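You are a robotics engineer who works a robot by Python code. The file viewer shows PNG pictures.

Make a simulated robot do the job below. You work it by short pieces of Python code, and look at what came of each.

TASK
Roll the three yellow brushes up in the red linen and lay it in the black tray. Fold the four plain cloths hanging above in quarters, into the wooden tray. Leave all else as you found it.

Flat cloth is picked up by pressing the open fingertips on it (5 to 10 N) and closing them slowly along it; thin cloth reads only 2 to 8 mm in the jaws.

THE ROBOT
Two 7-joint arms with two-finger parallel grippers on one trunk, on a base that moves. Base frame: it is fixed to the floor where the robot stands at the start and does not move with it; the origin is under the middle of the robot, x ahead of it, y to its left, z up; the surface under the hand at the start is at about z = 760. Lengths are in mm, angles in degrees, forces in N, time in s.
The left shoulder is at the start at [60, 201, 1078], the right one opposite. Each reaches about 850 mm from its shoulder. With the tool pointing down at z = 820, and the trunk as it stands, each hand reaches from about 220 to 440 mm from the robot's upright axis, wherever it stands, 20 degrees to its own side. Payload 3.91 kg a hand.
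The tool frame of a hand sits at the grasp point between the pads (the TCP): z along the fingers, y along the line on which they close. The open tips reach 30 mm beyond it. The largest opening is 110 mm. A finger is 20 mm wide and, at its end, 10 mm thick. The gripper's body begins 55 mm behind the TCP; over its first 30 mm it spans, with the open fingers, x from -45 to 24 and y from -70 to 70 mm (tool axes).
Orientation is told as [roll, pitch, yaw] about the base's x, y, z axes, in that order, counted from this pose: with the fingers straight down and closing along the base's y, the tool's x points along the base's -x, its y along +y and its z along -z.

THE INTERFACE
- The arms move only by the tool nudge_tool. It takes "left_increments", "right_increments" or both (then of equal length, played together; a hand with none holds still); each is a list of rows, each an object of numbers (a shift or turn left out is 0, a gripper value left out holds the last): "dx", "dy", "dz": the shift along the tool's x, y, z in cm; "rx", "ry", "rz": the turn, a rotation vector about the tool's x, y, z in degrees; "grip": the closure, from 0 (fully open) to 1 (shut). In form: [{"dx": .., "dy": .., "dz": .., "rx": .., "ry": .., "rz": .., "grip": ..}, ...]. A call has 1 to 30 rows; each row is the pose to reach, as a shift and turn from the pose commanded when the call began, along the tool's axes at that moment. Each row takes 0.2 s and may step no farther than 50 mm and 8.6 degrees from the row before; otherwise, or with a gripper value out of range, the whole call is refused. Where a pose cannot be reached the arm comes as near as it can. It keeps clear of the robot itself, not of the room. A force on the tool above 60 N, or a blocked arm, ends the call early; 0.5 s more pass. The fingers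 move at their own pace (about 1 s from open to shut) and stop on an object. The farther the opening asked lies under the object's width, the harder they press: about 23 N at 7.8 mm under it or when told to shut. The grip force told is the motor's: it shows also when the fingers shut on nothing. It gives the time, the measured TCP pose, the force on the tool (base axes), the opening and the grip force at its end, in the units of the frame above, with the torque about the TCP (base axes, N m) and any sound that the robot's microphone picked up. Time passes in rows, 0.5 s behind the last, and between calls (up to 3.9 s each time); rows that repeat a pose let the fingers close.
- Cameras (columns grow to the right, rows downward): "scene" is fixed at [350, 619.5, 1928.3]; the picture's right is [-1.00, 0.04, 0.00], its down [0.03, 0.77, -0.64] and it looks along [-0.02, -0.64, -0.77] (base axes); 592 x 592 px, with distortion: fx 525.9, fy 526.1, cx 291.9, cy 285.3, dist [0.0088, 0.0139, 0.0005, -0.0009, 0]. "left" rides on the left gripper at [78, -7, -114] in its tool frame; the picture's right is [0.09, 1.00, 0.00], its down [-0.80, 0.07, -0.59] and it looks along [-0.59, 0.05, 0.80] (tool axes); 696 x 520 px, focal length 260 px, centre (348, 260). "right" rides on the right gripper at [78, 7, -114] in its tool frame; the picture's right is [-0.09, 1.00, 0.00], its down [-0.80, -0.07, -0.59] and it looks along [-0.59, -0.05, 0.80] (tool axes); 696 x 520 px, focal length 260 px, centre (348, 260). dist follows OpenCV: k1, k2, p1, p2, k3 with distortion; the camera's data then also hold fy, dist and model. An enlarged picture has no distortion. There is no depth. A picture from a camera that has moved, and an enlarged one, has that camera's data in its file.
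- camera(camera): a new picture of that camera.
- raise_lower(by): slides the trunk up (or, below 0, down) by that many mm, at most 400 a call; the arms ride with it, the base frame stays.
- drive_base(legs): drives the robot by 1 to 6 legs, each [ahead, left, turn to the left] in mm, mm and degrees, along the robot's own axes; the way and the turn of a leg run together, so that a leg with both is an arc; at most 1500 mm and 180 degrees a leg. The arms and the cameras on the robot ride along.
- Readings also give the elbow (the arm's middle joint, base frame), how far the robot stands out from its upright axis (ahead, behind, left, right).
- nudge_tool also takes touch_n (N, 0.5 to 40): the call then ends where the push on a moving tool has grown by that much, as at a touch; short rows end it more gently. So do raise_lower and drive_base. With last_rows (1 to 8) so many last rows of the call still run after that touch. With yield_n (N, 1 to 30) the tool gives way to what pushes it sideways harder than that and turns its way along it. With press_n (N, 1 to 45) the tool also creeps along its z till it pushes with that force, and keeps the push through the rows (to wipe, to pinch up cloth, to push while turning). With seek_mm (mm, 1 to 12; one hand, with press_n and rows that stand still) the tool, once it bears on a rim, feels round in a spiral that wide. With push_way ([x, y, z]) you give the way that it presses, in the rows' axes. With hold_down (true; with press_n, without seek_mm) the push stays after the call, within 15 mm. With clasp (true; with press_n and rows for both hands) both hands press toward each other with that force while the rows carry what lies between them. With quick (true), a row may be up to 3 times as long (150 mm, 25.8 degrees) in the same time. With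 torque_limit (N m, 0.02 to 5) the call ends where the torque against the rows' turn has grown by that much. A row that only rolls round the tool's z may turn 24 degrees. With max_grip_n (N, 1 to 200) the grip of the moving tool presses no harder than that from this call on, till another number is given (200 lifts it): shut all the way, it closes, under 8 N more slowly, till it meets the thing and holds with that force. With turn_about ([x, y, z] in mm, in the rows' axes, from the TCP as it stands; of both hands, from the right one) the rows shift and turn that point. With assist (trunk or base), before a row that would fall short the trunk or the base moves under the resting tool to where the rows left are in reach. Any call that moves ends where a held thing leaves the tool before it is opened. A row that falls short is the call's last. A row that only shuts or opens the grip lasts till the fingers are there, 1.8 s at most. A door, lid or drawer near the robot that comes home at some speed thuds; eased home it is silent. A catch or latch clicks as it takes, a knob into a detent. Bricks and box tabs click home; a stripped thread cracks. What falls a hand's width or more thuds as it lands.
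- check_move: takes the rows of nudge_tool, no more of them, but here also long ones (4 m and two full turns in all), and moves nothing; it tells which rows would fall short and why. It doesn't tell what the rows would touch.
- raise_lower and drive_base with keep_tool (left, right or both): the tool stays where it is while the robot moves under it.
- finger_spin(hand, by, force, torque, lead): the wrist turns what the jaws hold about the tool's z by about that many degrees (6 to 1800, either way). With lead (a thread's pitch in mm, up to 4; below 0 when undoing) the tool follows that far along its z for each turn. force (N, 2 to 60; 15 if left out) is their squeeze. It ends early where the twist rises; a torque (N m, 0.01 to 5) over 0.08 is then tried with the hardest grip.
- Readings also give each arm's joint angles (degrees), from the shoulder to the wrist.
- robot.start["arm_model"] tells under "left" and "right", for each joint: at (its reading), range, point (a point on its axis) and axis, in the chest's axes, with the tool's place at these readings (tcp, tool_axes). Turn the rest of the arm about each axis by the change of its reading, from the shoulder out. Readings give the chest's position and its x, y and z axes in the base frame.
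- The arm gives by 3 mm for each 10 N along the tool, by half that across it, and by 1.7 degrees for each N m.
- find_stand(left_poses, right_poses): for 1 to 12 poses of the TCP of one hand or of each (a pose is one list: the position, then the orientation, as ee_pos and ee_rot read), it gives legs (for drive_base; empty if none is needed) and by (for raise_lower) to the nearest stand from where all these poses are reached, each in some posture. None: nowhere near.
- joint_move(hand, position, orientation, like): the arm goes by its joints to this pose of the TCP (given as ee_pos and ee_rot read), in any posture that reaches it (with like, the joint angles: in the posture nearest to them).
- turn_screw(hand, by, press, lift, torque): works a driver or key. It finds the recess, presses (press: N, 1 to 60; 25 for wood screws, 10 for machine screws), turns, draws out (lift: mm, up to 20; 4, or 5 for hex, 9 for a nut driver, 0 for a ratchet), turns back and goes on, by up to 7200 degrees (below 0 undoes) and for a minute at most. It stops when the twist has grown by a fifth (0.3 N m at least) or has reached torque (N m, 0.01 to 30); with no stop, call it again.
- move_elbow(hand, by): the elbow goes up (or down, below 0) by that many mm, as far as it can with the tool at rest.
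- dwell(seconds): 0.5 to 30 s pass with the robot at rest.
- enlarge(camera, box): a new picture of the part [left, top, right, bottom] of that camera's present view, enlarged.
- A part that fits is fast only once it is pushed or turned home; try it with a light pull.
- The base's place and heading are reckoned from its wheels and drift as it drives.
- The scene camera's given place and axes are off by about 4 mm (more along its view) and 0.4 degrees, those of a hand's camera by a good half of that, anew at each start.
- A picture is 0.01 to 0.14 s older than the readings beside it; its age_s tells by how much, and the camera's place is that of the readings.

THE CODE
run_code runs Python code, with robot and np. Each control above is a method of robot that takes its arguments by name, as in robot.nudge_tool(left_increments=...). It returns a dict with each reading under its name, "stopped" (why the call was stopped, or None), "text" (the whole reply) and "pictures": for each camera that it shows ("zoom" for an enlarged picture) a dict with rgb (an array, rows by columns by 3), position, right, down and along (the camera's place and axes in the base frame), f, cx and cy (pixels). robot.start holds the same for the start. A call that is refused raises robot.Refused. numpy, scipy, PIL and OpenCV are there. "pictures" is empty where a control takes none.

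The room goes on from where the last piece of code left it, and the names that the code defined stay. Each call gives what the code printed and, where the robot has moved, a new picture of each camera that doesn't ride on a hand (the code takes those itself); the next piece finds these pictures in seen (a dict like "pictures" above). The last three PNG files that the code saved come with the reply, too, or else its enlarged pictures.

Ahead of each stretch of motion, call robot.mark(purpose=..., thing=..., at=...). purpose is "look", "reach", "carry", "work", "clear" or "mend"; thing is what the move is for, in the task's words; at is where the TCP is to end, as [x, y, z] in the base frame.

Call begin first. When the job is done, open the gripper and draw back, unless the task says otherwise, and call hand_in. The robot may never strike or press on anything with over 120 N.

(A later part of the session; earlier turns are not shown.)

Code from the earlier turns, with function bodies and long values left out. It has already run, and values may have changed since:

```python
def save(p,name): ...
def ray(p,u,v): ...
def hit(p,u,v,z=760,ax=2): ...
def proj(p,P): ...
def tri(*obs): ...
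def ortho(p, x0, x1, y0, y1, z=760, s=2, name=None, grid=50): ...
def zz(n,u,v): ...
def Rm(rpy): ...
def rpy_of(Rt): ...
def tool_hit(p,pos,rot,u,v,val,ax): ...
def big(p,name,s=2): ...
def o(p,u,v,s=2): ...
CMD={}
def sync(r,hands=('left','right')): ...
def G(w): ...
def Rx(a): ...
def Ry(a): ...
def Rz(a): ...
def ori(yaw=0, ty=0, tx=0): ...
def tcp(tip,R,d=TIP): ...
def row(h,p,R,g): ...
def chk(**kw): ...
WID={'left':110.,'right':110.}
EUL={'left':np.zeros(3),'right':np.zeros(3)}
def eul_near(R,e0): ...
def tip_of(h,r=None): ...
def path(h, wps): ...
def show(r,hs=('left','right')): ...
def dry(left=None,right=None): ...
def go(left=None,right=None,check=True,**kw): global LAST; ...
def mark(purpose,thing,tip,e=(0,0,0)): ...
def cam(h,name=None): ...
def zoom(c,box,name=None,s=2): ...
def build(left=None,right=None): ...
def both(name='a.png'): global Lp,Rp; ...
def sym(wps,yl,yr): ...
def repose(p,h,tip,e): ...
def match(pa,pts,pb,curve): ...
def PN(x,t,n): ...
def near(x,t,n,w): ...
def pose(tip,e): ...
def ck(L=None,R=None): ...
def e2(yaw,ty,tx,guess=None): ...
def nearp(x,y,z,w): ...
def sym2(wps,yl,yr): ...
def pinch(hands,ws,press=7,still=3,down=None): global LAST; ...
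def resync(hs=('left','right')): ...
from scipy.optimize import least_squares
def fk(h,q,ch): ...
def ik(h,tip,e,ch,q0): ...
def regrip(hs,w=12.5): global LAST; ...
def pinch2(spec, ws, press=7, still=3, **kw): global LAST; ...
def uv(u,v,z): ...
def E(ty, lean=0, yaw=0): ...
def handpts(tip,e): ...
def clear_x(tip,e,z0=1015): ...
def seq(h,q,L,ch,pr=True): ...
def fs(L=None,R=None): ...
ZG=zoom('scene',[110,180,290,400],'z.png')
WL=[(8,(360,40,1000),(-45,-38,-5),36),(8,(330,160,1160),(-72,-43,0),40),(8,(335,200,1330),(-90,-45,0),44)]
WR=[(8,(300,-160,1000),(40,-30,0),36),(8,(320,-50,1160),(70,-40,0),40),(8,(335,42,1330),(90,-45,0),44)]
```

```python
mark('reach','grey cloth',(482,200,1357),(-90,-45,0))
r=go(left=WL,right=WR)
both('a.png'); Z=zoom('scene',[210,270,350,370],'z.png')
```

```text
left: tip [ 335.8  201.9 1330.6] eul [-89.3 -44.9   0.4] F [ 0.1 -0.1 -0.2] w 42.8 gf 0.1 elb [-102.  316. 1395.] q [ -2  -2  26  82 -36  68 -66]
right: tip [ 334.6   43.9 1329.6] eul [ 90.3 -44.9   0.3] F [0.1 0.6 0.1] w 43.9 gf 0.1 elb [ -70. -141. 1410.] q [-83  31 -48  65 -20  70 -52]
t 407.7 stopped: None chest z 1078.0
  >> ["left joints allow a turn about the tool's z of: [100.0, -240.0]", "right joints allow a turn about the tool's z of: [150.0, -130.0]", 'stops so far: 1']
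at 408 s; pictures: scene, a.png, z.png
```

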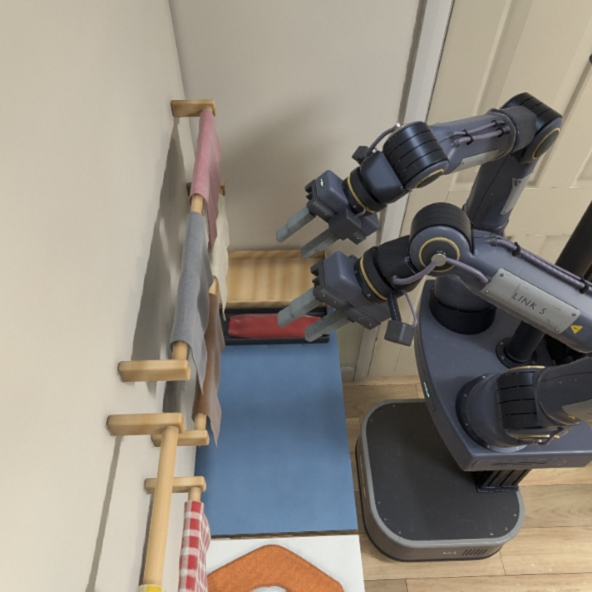

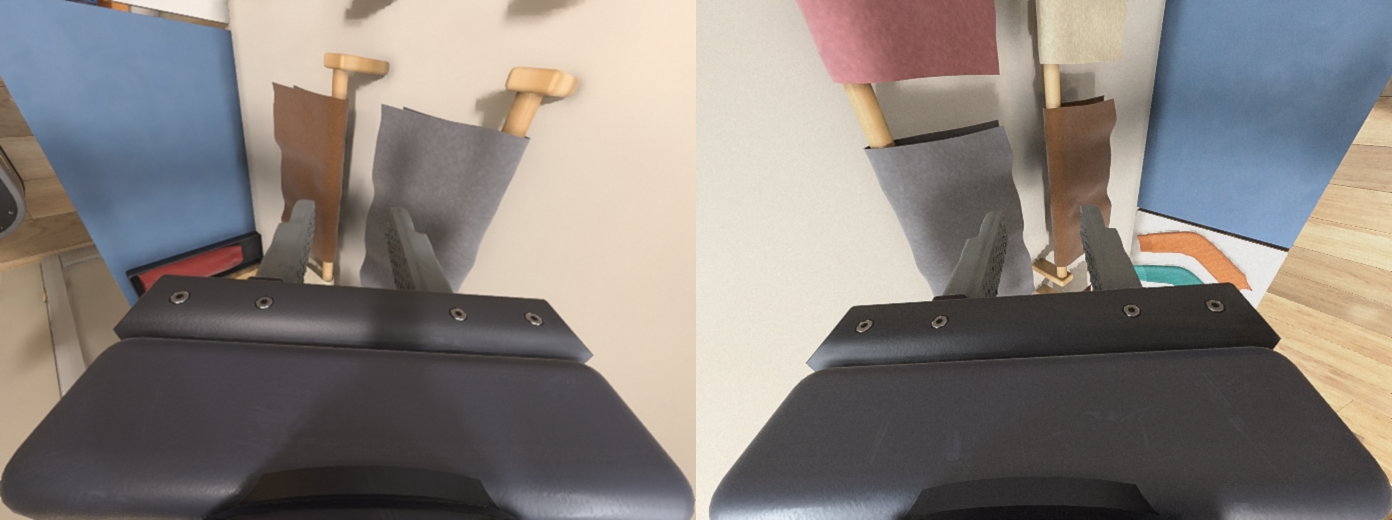

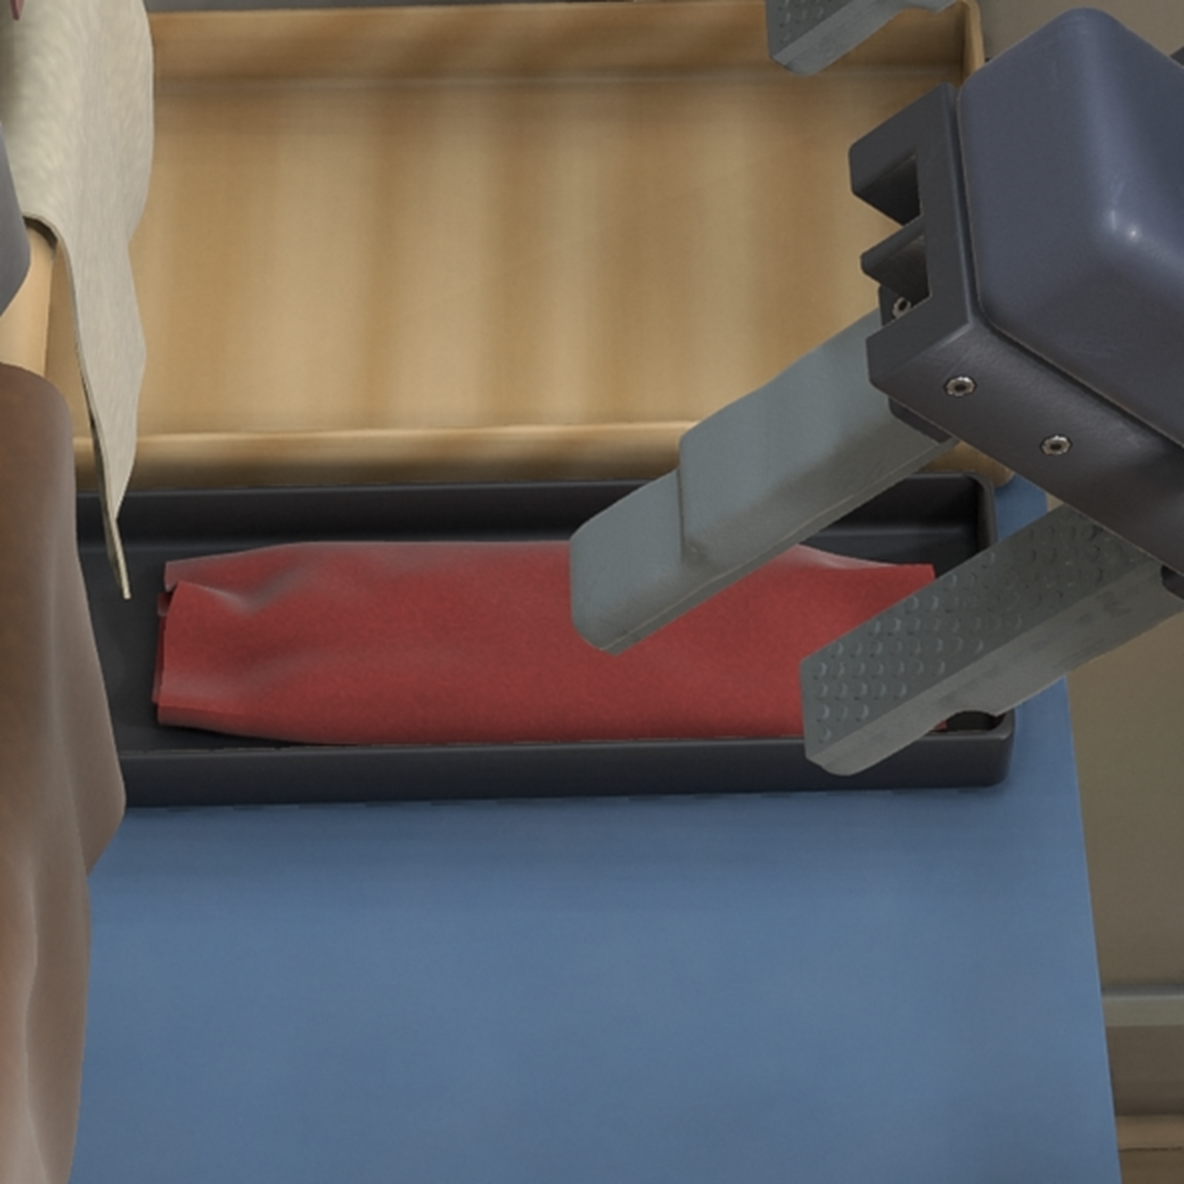

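```python
A1=zoom('left',[360,50,590,222],'zl.png'); A2=zoom('right',[120,50,340,215],'zr.png')
r=robot.raise_lower(by=60); LAST=r
r=robot.drive_base(legs=[[80,0,0]]); LAST=r
resync(); show(r); print(r['robot x, y, heading'])
both('a.png')
```

```text
left: tip [ 415.7  202.2 1389.4] eul [-89.3 -44.8   0.4] F [ 0.2 -0.2  0.1] w 42.8 gf 0.1 elb [ -24.  316. 1455.] q [  0  -2  28  82 -35  68 -66]
right: tip [ 414.2   44.5 1389.3] eul [ 90.3 -44.8   0.3] F [0.8 0.7 0.2] w 43.9 gf 0.1 elb [   8. -139. 1469.] q [-84  31 -50  65 -19  70 -52]
t 410.5 stopped: None chest z 1137.5
  >> ['stops so far: 1']
[-69.6, 1.6, -0.3]
at 410 s; pictures: scene, zl.png, zr.png, a.png
```

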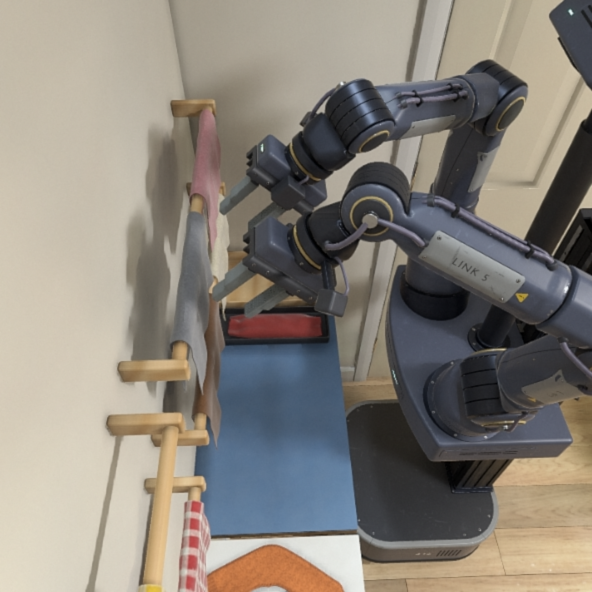

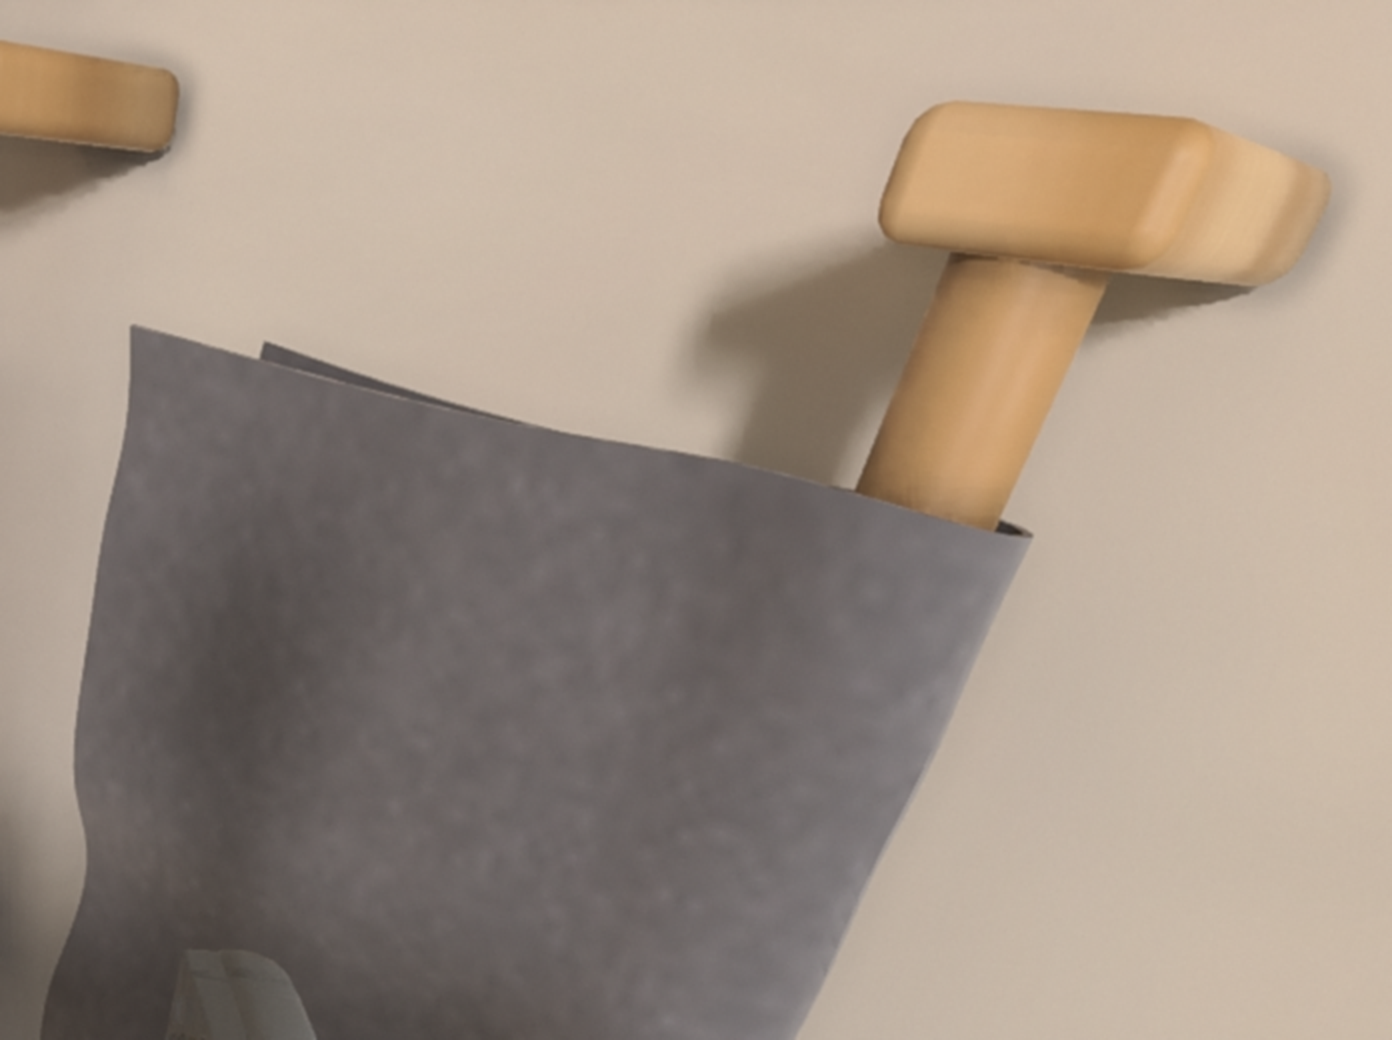

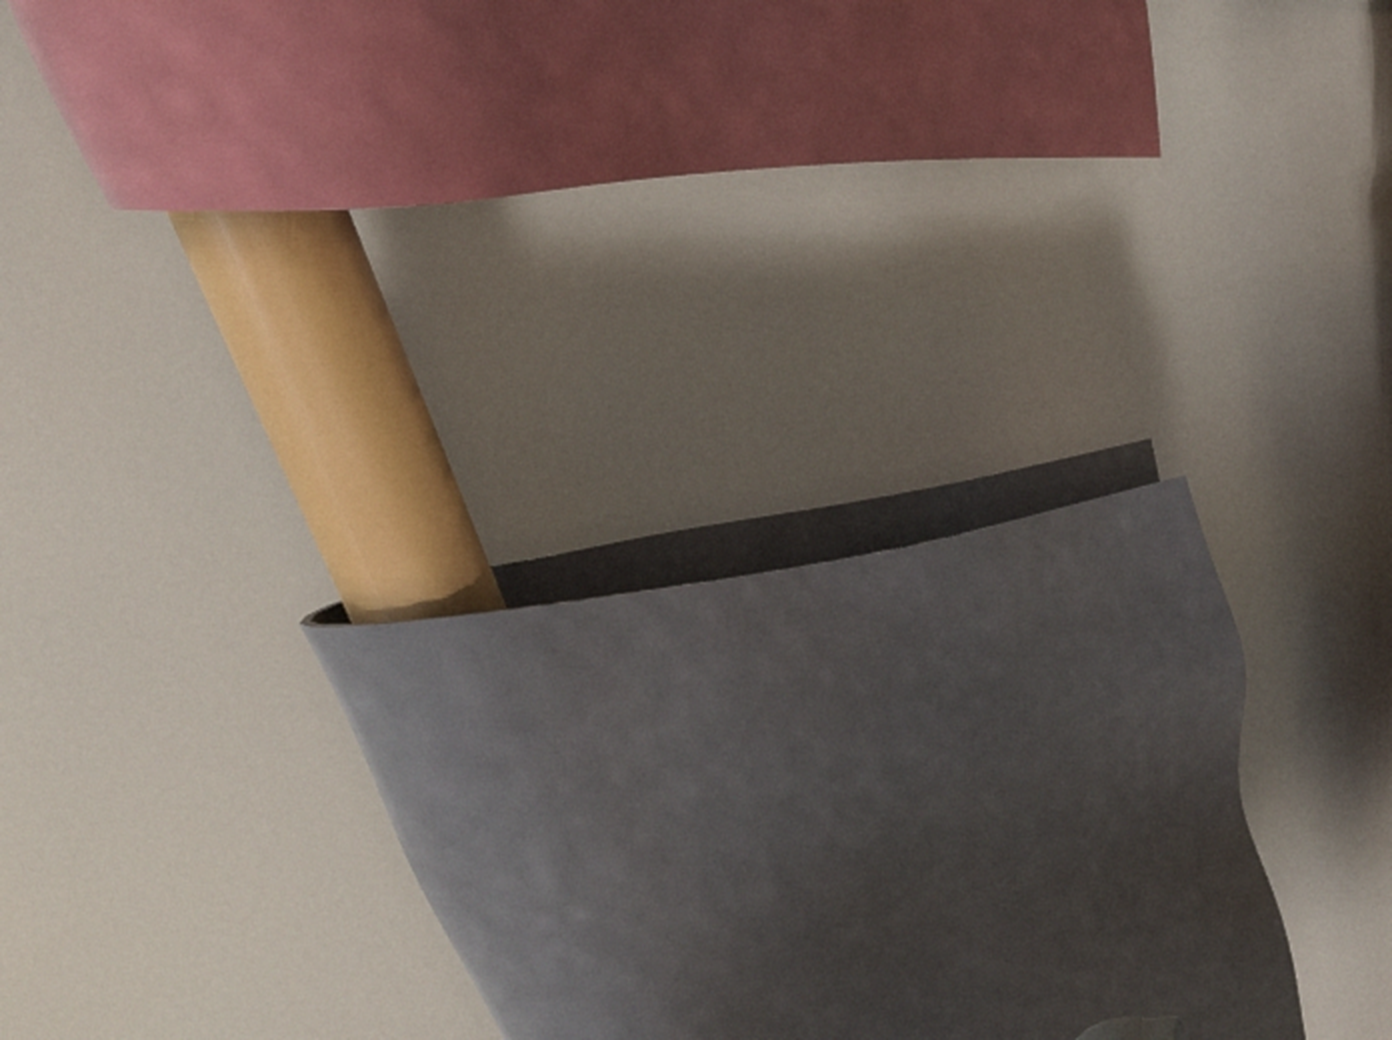

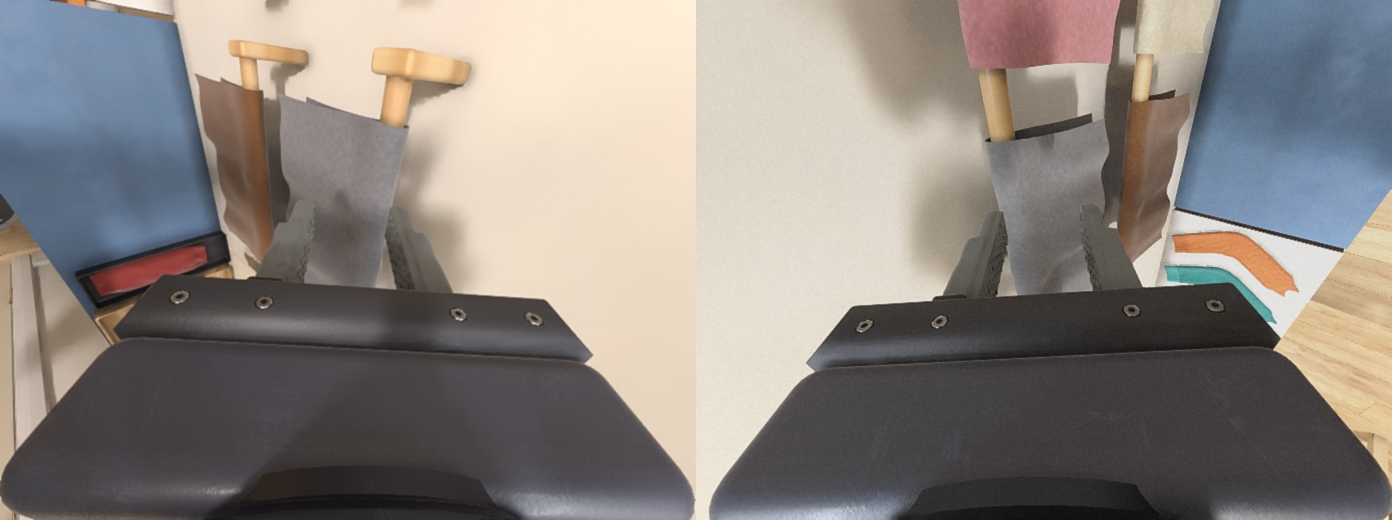

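```python
B1=zoom('left',[260,35,480,200],'zl.png'); B2=zoom('right',[240,40,460,205],'zr.png')
```

```text
at 410 s; pictures: zl.png, zr.png
```

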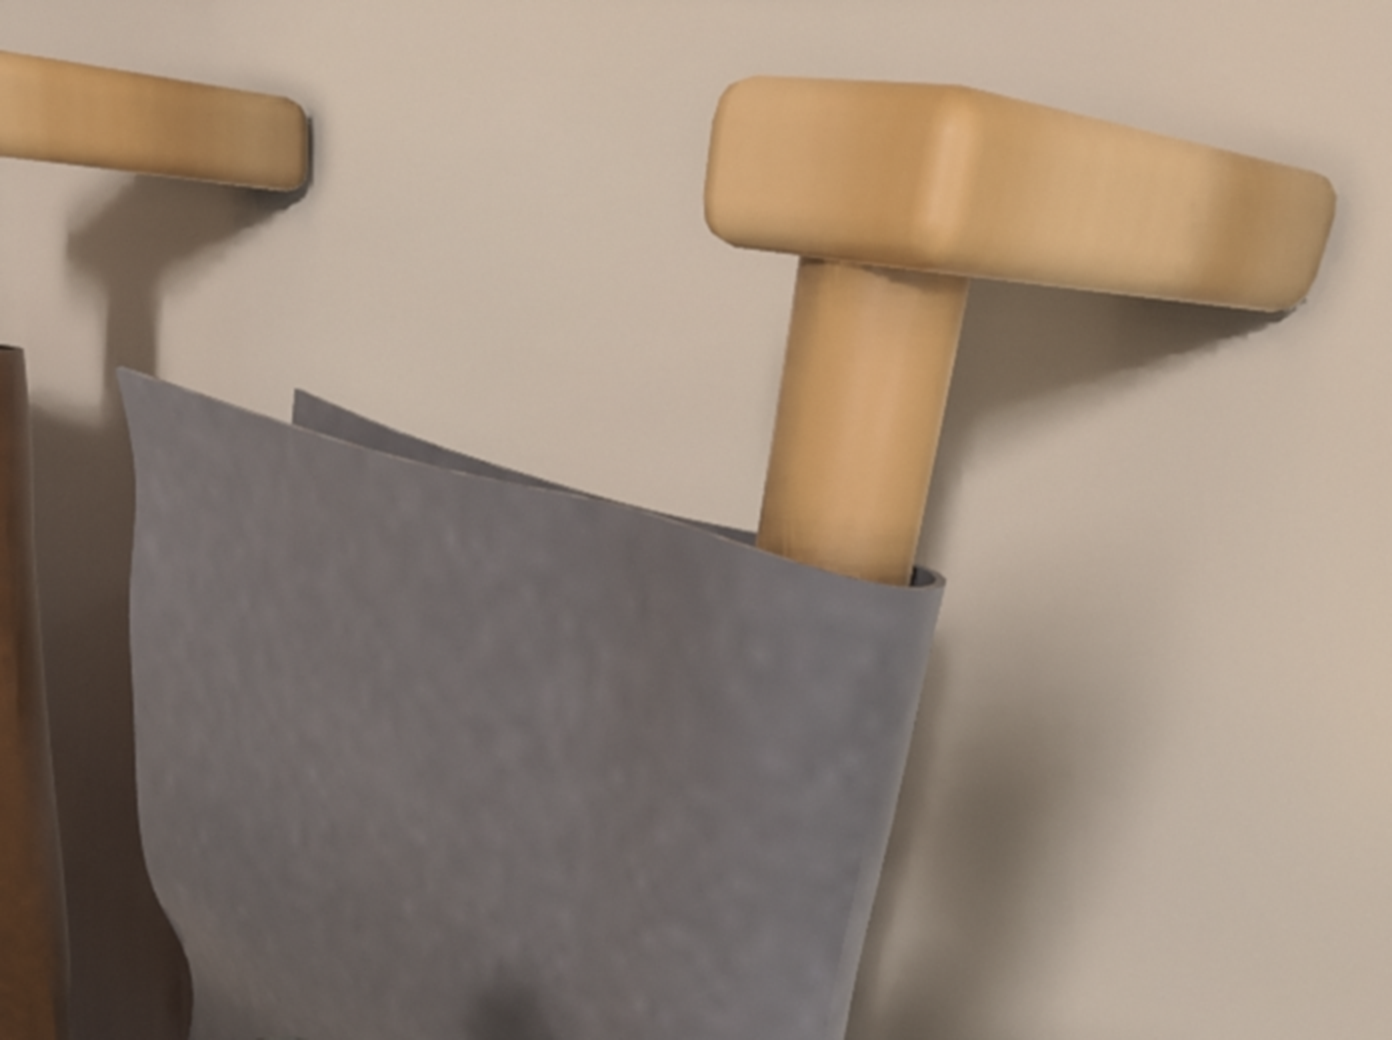

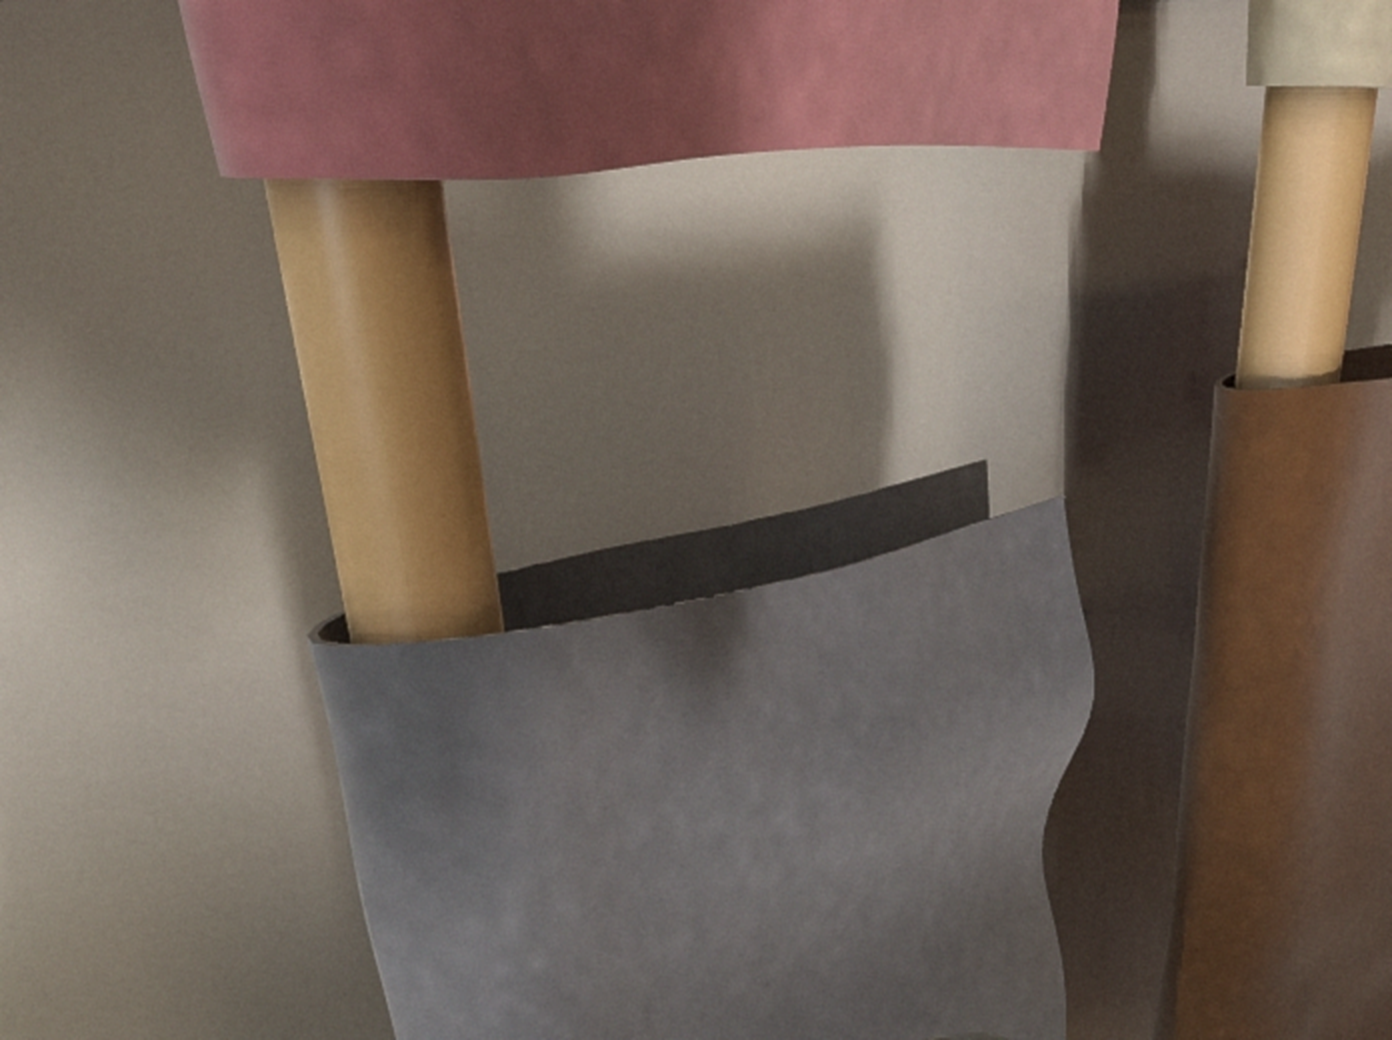

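```python
def railfit(obs,x0=(478,1360,9)):
    def f(v):
        out=[]
        for p,u,w in obs:
            o_,d=ray(p,u,w); d2=np.array([d[0],d[2]]); d2/=np.linalg.norm(d2); q=np.array(v[:2])-o_[[0,2]]
            out.append(abs(d2[0]*q[1]-d2[1]*q[0])-v[2])
        return out
    s=least_squares(f,x0); return s.x.round(1),np.round(s.fun,1)
oL=[o(A1,950,257),o(A1,857,490),o(A1,1105,282),o(A1,997,528),o(B1,799,260),o(B1,757,545),o(B1,968,282),o(B1,910,582)]
oR=[o(A2,168,213),o(A2,351,622),o(A2,349,212),o(A2,506,607),o(B2,265,181),o(B2,349,641),o(B2,443,182),o(B2,504,630)]
print('left',railfit(oL)); print('right',railfit(oR))
print('scene L',railfit(oL+[o(ZG,441,958),o(ZG,521,958)])); print('scene R',railfit(oR+[o(ZG,543,160),o(ZG,603,170)]))
print('front L',tri(o(A1,133,325),o(B1,119,367)),tri(o(A1,133,325),o(B1,119,367),o(ZG,607,1157)))
print('rear L',tri(o(A1,265,342),o(B1,296,389)),tri(o(A1,265,342),o(B1,296,389),o(ZG,507,1140)))
print('front R',tri(o(A2,1186,477),o(B2,1063,496)))
print('rear R',tri(o(A2,1151,439),o(B2,986,460)))
print('edge L',hit(*o(B1,930,575),482,ax=0),hit(*o(A1,1030,537),478,ax=0),'edge R',hit(*o(B2,311,636),484,ax=0),'pink',hit(*o(B2,220,176),484,ax=0))
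```

```text
left (array([ 479. , 1363.8,    8.7]), array([-0.1, -0.2, -0.4,  0.1,  0.2,  0.1,  0. ,  0.3]))
right (array([ 478.1, 1362.7,    8.8]), array([-0.3,  0.1, -0. , -0.2, -0.1,  0.4,  0.2,  0. ]))
scene L (array([ 477.5, 1364.5,    8.7]), array([ 0.1, -0. , -0.7, -0.3, -0.3, -0.3,  0.3,  0.5,  0. ,  0.6]))
scene R (array([ 477.6, 1362.9,    8.8]), array([-0.4, -0. ,  0.1, -0.1, -0. ,  0.5,  0.1, -0.1, -0.1,  0.1]))
front L (array([ 464.9,  254.7, 1241.9]), [0.3, 0.3]) (array([ 463.7,  254.1, 1244.1]), [1.1, 1.2, 2.0])
rear L (array([ 490.2,  253.5, 1250.8]), [0.3, 0.3]) (array([ 489.1,  252.8, 1252.7]), [1.1, 1.2, 2.1])
front R (array([ 467. ,   10.8, 1250.3]), [0.4, 0.4])
rear R (array([ 488.6,    8. , 1240.4]), [0.5, 0.5])
edge L [ 482.   250.8 1375. ] [ 478.   249.5 1377. ] edge R [ 484.     5.8 1374.8] pink [ 484.   -36.8 1374.3]
at 410 s; pictures: none, as the robot has not moved
```

```python
def rp(C,y,t,a,b):
    s,c=np.sin(np.radians(t)),np.cos(np.radians(t))
    return (C[0]+a*s+b*c, y, C[1]-a*c+b*s)
CL=(478.8,1363.8); CR=(478.1,1362.7); T=45; yL,yR=207,49; dL,dR=6,12
eL=(-90,-T,0); eR=(90,-T,0)
r=go(left=[(4,rp(CL,yL,T,-26,-4),eL,44),(5,rp(CL,yL,T,4+dL,-4),eL,44)],right=[(4,rp(CR,yR,T,-26,-4),eR,44),(5,rp(CR,yR,T,4+dR,-4),eR,44)])
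B1=zoom('left',[260,100,460,280],'zl.png'); B2=zoom('right',[250,100,450,280],'zr.png')
```

```text
left: tip [ 481.1  207.6 1354.3] eul [-89.9 -45.2  -0.1] F [-0.1 -0.2  0.1] w 42.8 gf 0.0 elb [  28.  316. 1453.] q [  2   6  26  79 -39  60 -66]
right: tip [ 485.3   49.  1349. ] eul [ 90.4 -44.9   0.3] F [0.  0.4 0.4] w 43.9 gf 0.0 elb [  54. -110. 1456.] q [-72  38 -46  61 -15  63 -56]
t 412.6 stopped: None chest z 1137.5
  >> ["left joints allow a turn about the tool's z of: [110.0, -240.0]", "right joints allow a turn about the tool's z of: [260.0, -130.0]", 'stops so far: 1']
at 413 s; pictures: scene, zl.png, zr.png
```

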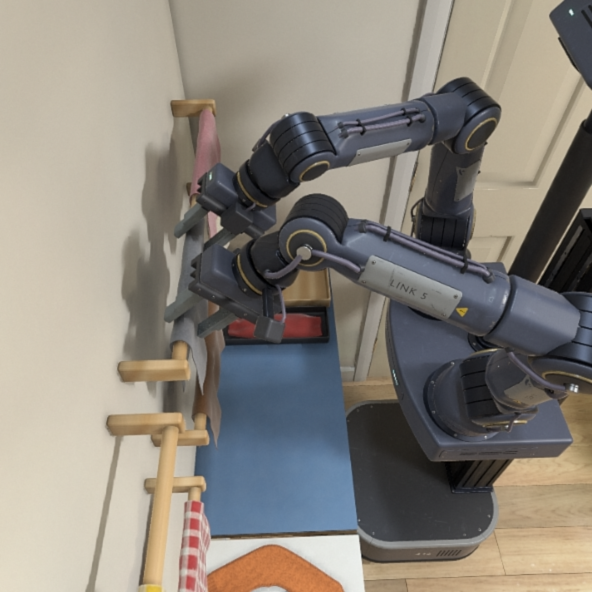

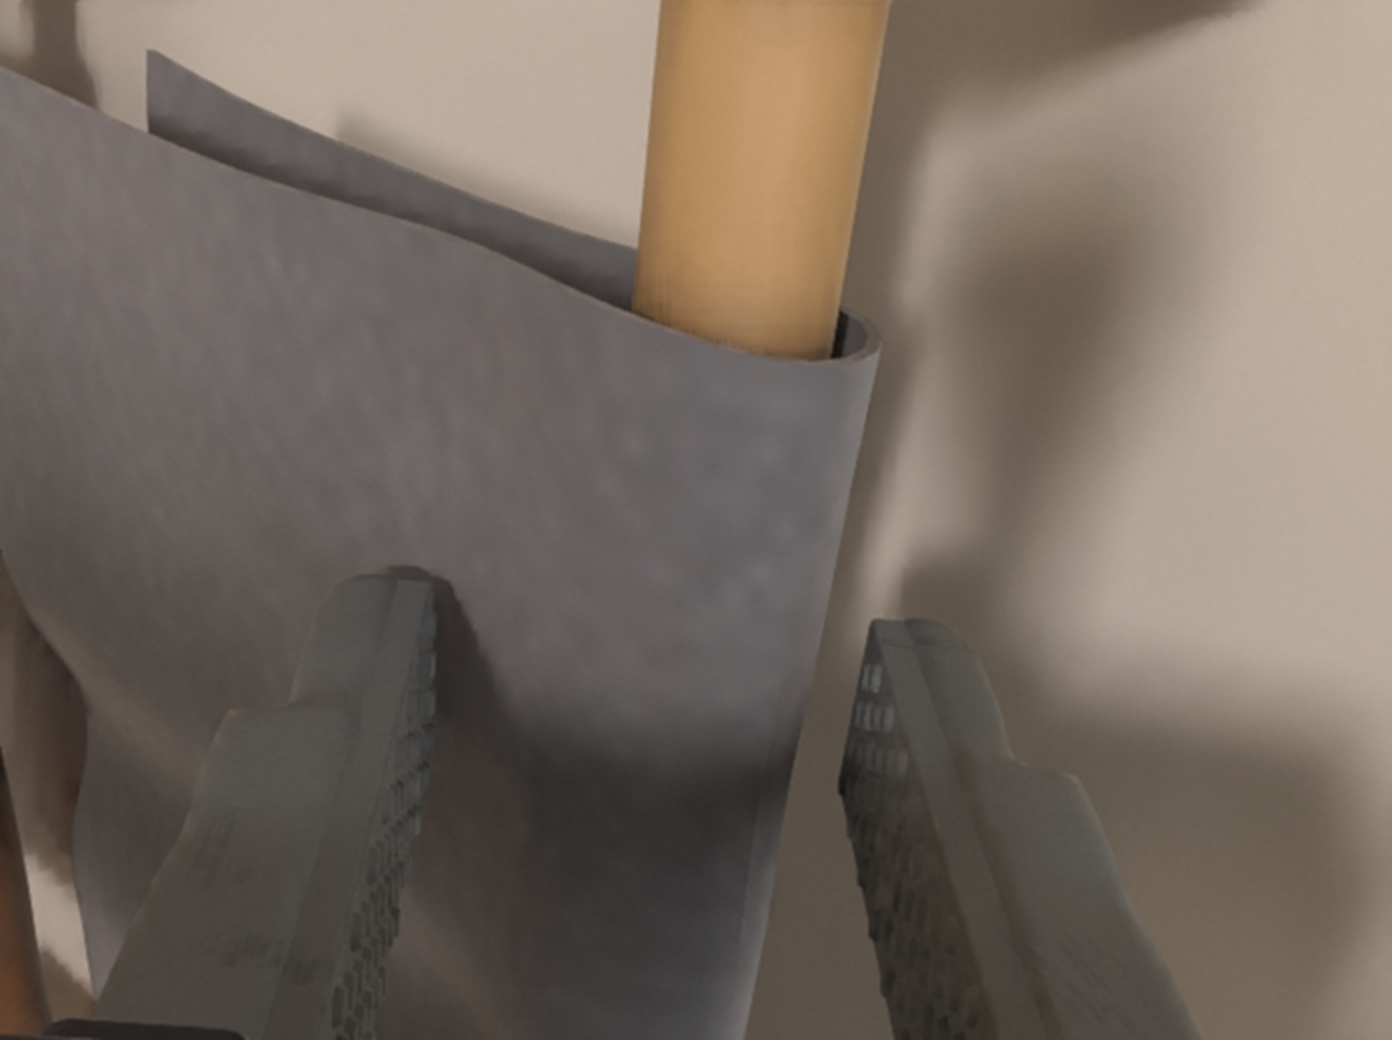

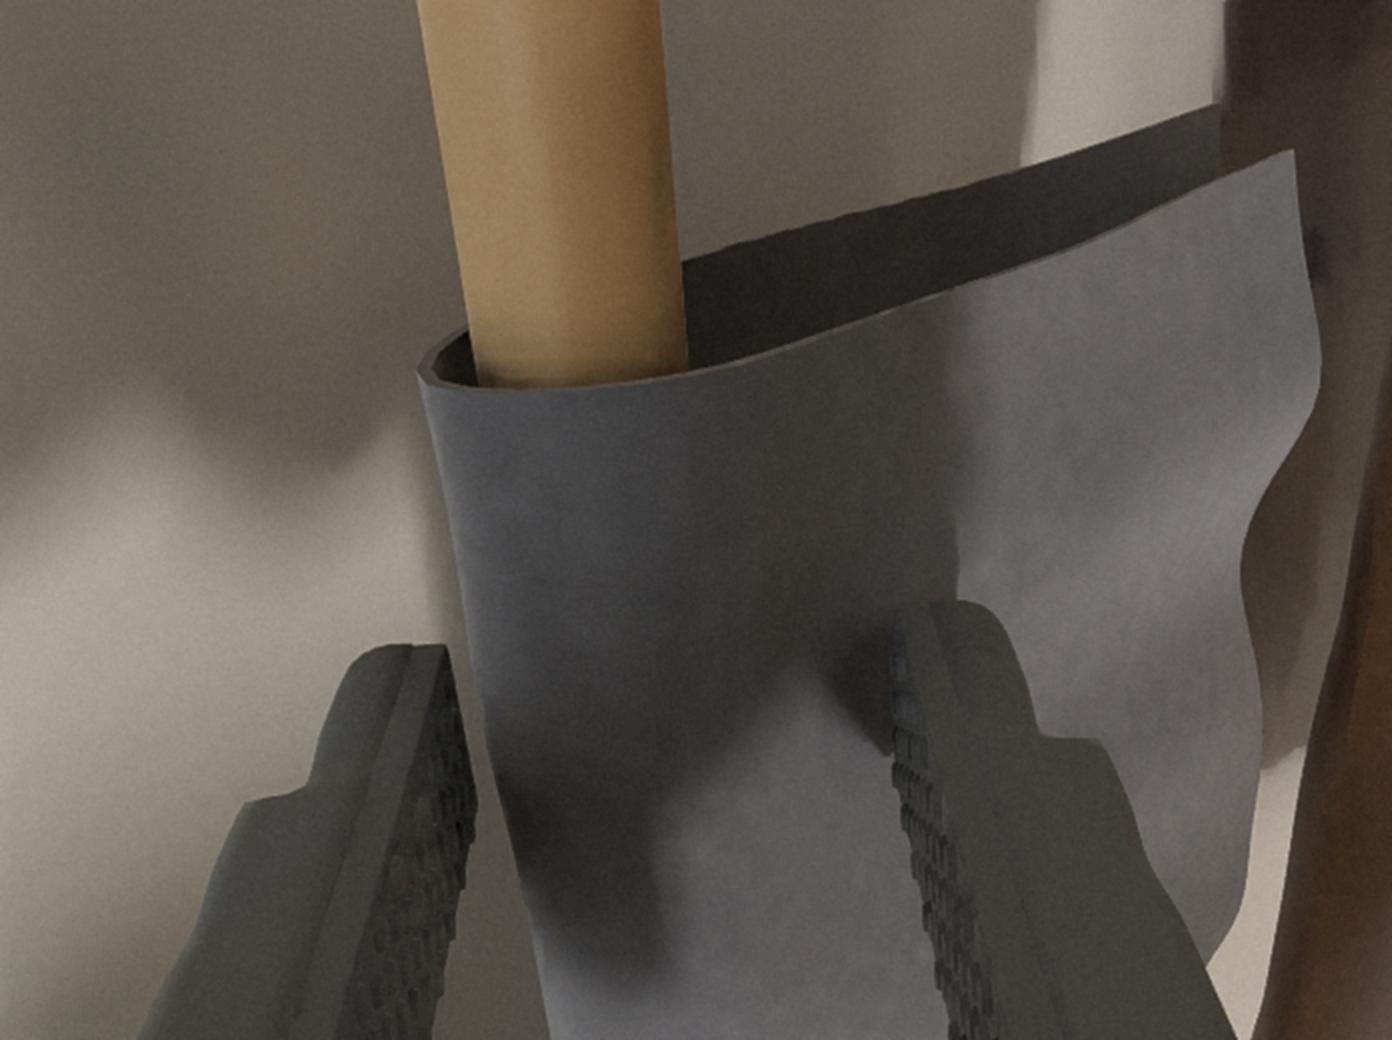

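```python
mark('work','grey cloth',rp(CL,yL,T,-30,0),eL)
def raw(spec,**kw):
    # spec: hand -> list of (tip,e,w), one row each
    global LAST
    rows={h+'_increments':[row(h,tcp(p,ori(*e)),ori(*e),G(w)) for p,e,w in L] for h,L in spec.items()}
    r=robot.nudge_tool(**rows,**kw); LAST=r
    for h,L in spec.items():
        p,e,w=L[-1]; EUL[h]=np.array(e,float); WID[h]=w; CMD[h]=[tcp(p,ori(*e)),ori(*e),G(w)]
        if r['stopped']: sync(r,(h,))
    show(r,tuple(spec)); return r
def seg(C,y,e,ab,w=0): return [(rp(C,y,T,a,b),e,w) for a,b in ab]
r=raw({'left':seg(CL,yL,eL,[(4+dL,-4)]*2+[(4+dL*k/4,-4) for k in (3,2,1,0)]),'right':seg(CR,yR,eR,[(4+dR,-4)]*2+[(4+dR*k/4,-4) for k in (3,2,1,0)])},max_grip_n=4)
C1=zoom('left',[260,100,460,280],'zl.png'); C2=zoom('right',[250,100,450,280],'zr.png')
```

```text
left: tip [ 478.9  207.1 1359.9] eul [-90.1 -45.5  -0.2] F [4.2 0.  3. ] w 23.5 gf 2.3 elb [  25.  316. 1453.] q [  2   6  26  79 -38  61 -66]
right: tip [ 477.8   48.3 1359.4] eul [ 90.3 -45.4   0.1] F [4.7 0.1 3.5] w 25.2 gf 2.4 elb [  48. -113. 1458.] q [-73  37 -46  61 -16  64 -55]
t 416.3 stopped: None chest z 1137.6
  >> ["left joints allow a turn about the tool's z of: [100.0, -240.0]", "right joints allow a turn about the tool's z of: [260.0, -130.0]", 'stops so far: 1']
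at 417 s; pictures: scene, zl.png, zr.png
```

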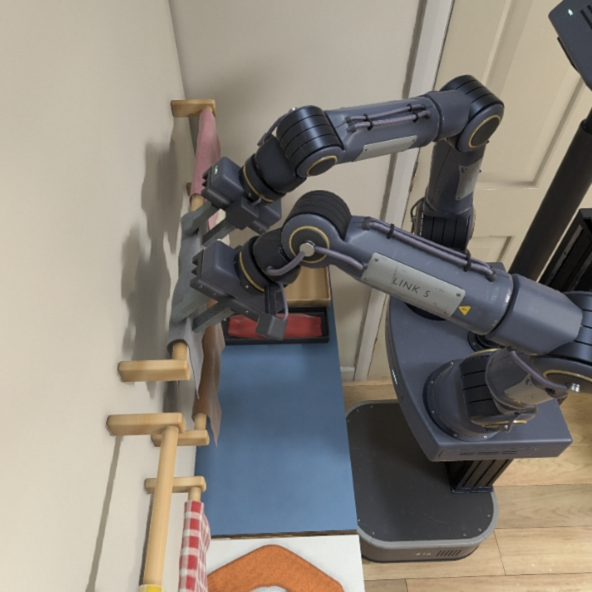

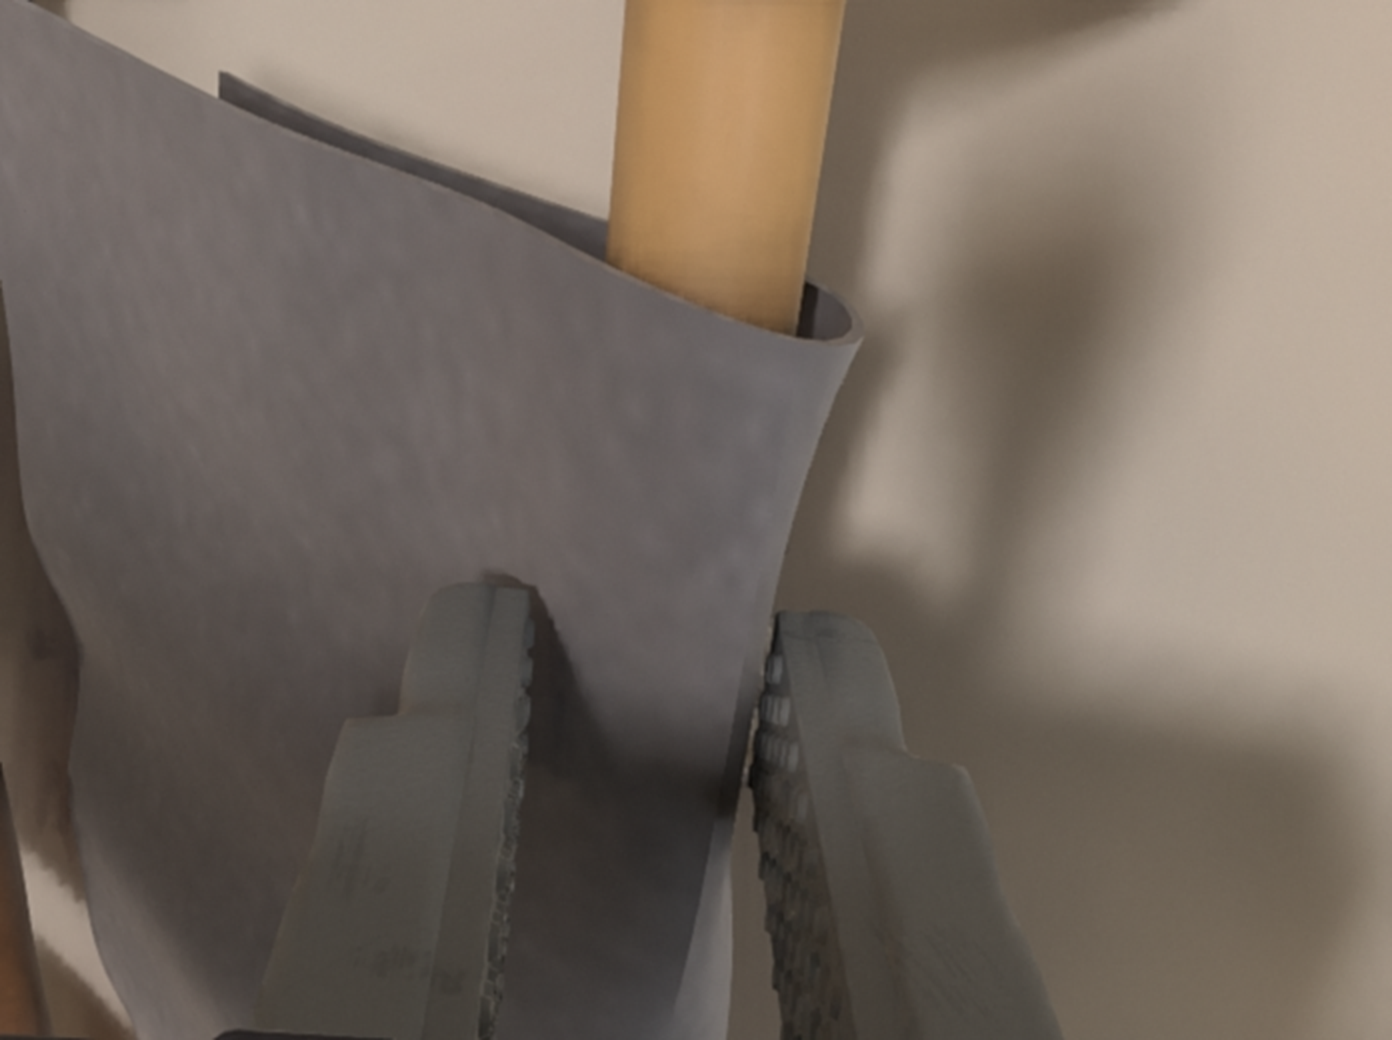

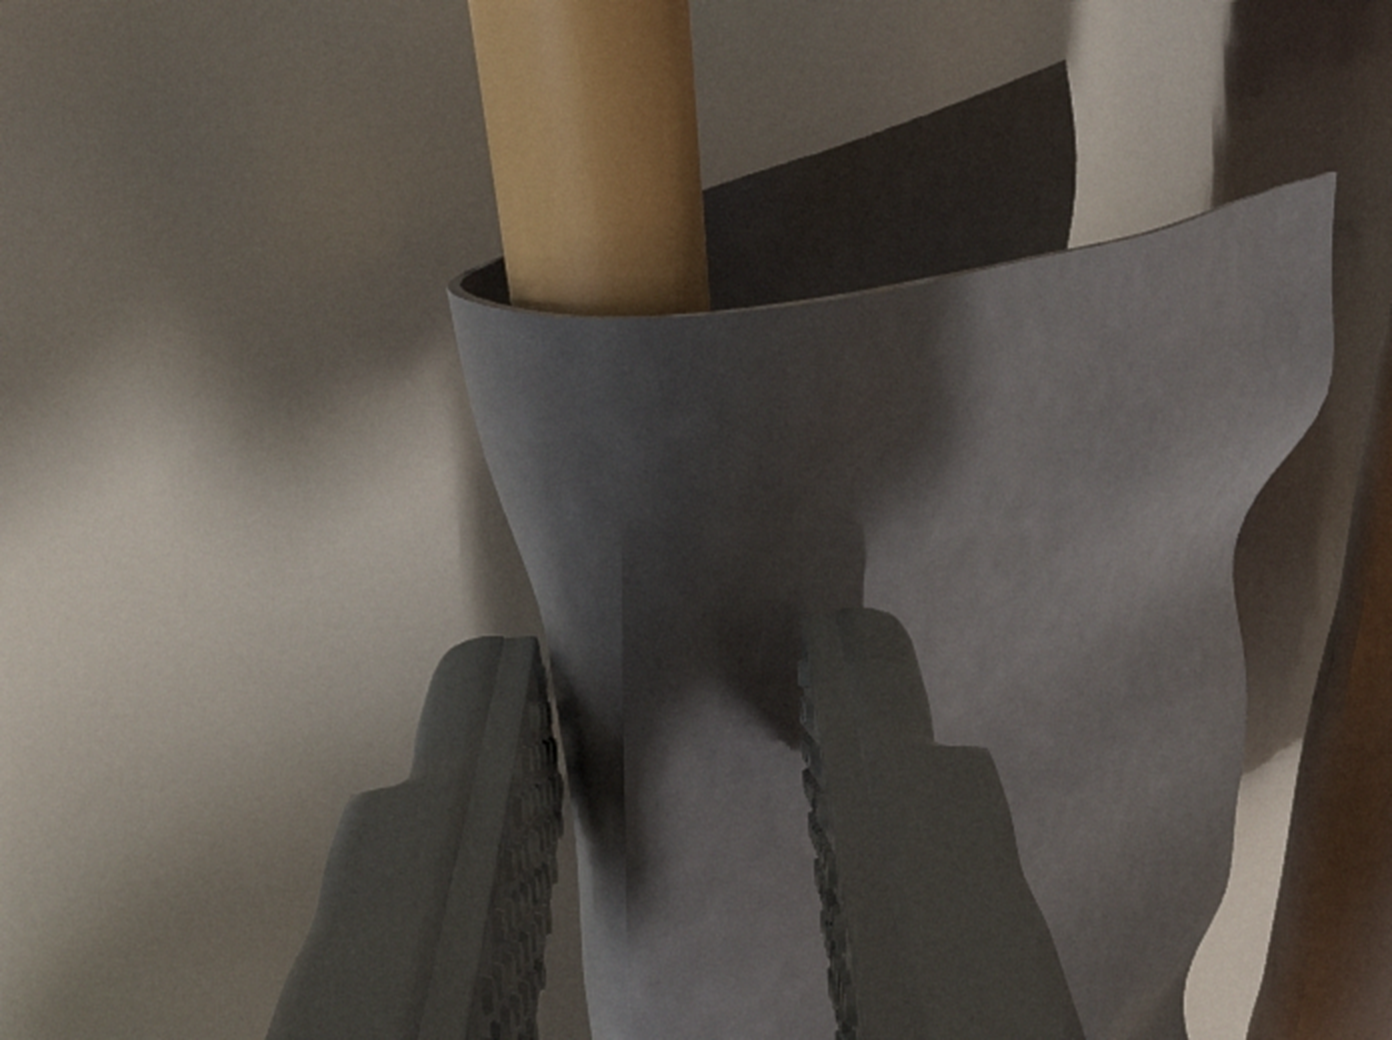

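```python
ab=[(4,-2),(4,0),(3.5,0),(2,0),(0,0),(-2,0),(-3.5,0),(-5,0),(-6.5,0),(-8,0),(-9,0),(-10,0),(-11,0),(-12,0),(-13,0)]
r=raw({'left':seg(CL,yL,eL,ab),'right':seg(CR,yR,eR,ab)},max_grip_n=6)
C1=zoom('left',[260,100,460,280],'zl.png'); C2=zoom('right',[250,100,450,280],'zr.png')
```

```text
left: tip [ 468.3  207.4 1373.5] eul [-89.9 -44.9  -0.1] F [-0.1  0.2 -0.4] w 2.4 gf 4.7 elb [  21.  316. 1454.] q [  1   5  26  77 -38  64 -67]
right: tip [ 467.8   49.3 1372. ] eul [ 90.1 -45.2   0.1] F [0.5 0.7 0.1] w 2.4 gf 7.7 elb [  45. -116. 1459.] q [-74  36 -46  59 -16  66 -55]
t 420.8 stopped: None chest z 1137.5
  >> ["left joints allow a turn about the tool's z of: [100.0, -240.0]", "right joints allow a turn about the tool's z of: [260.0, -130.0]", 'stops so far: 1']
at 422 s; pictures: scene, zl.png, zr.png
```

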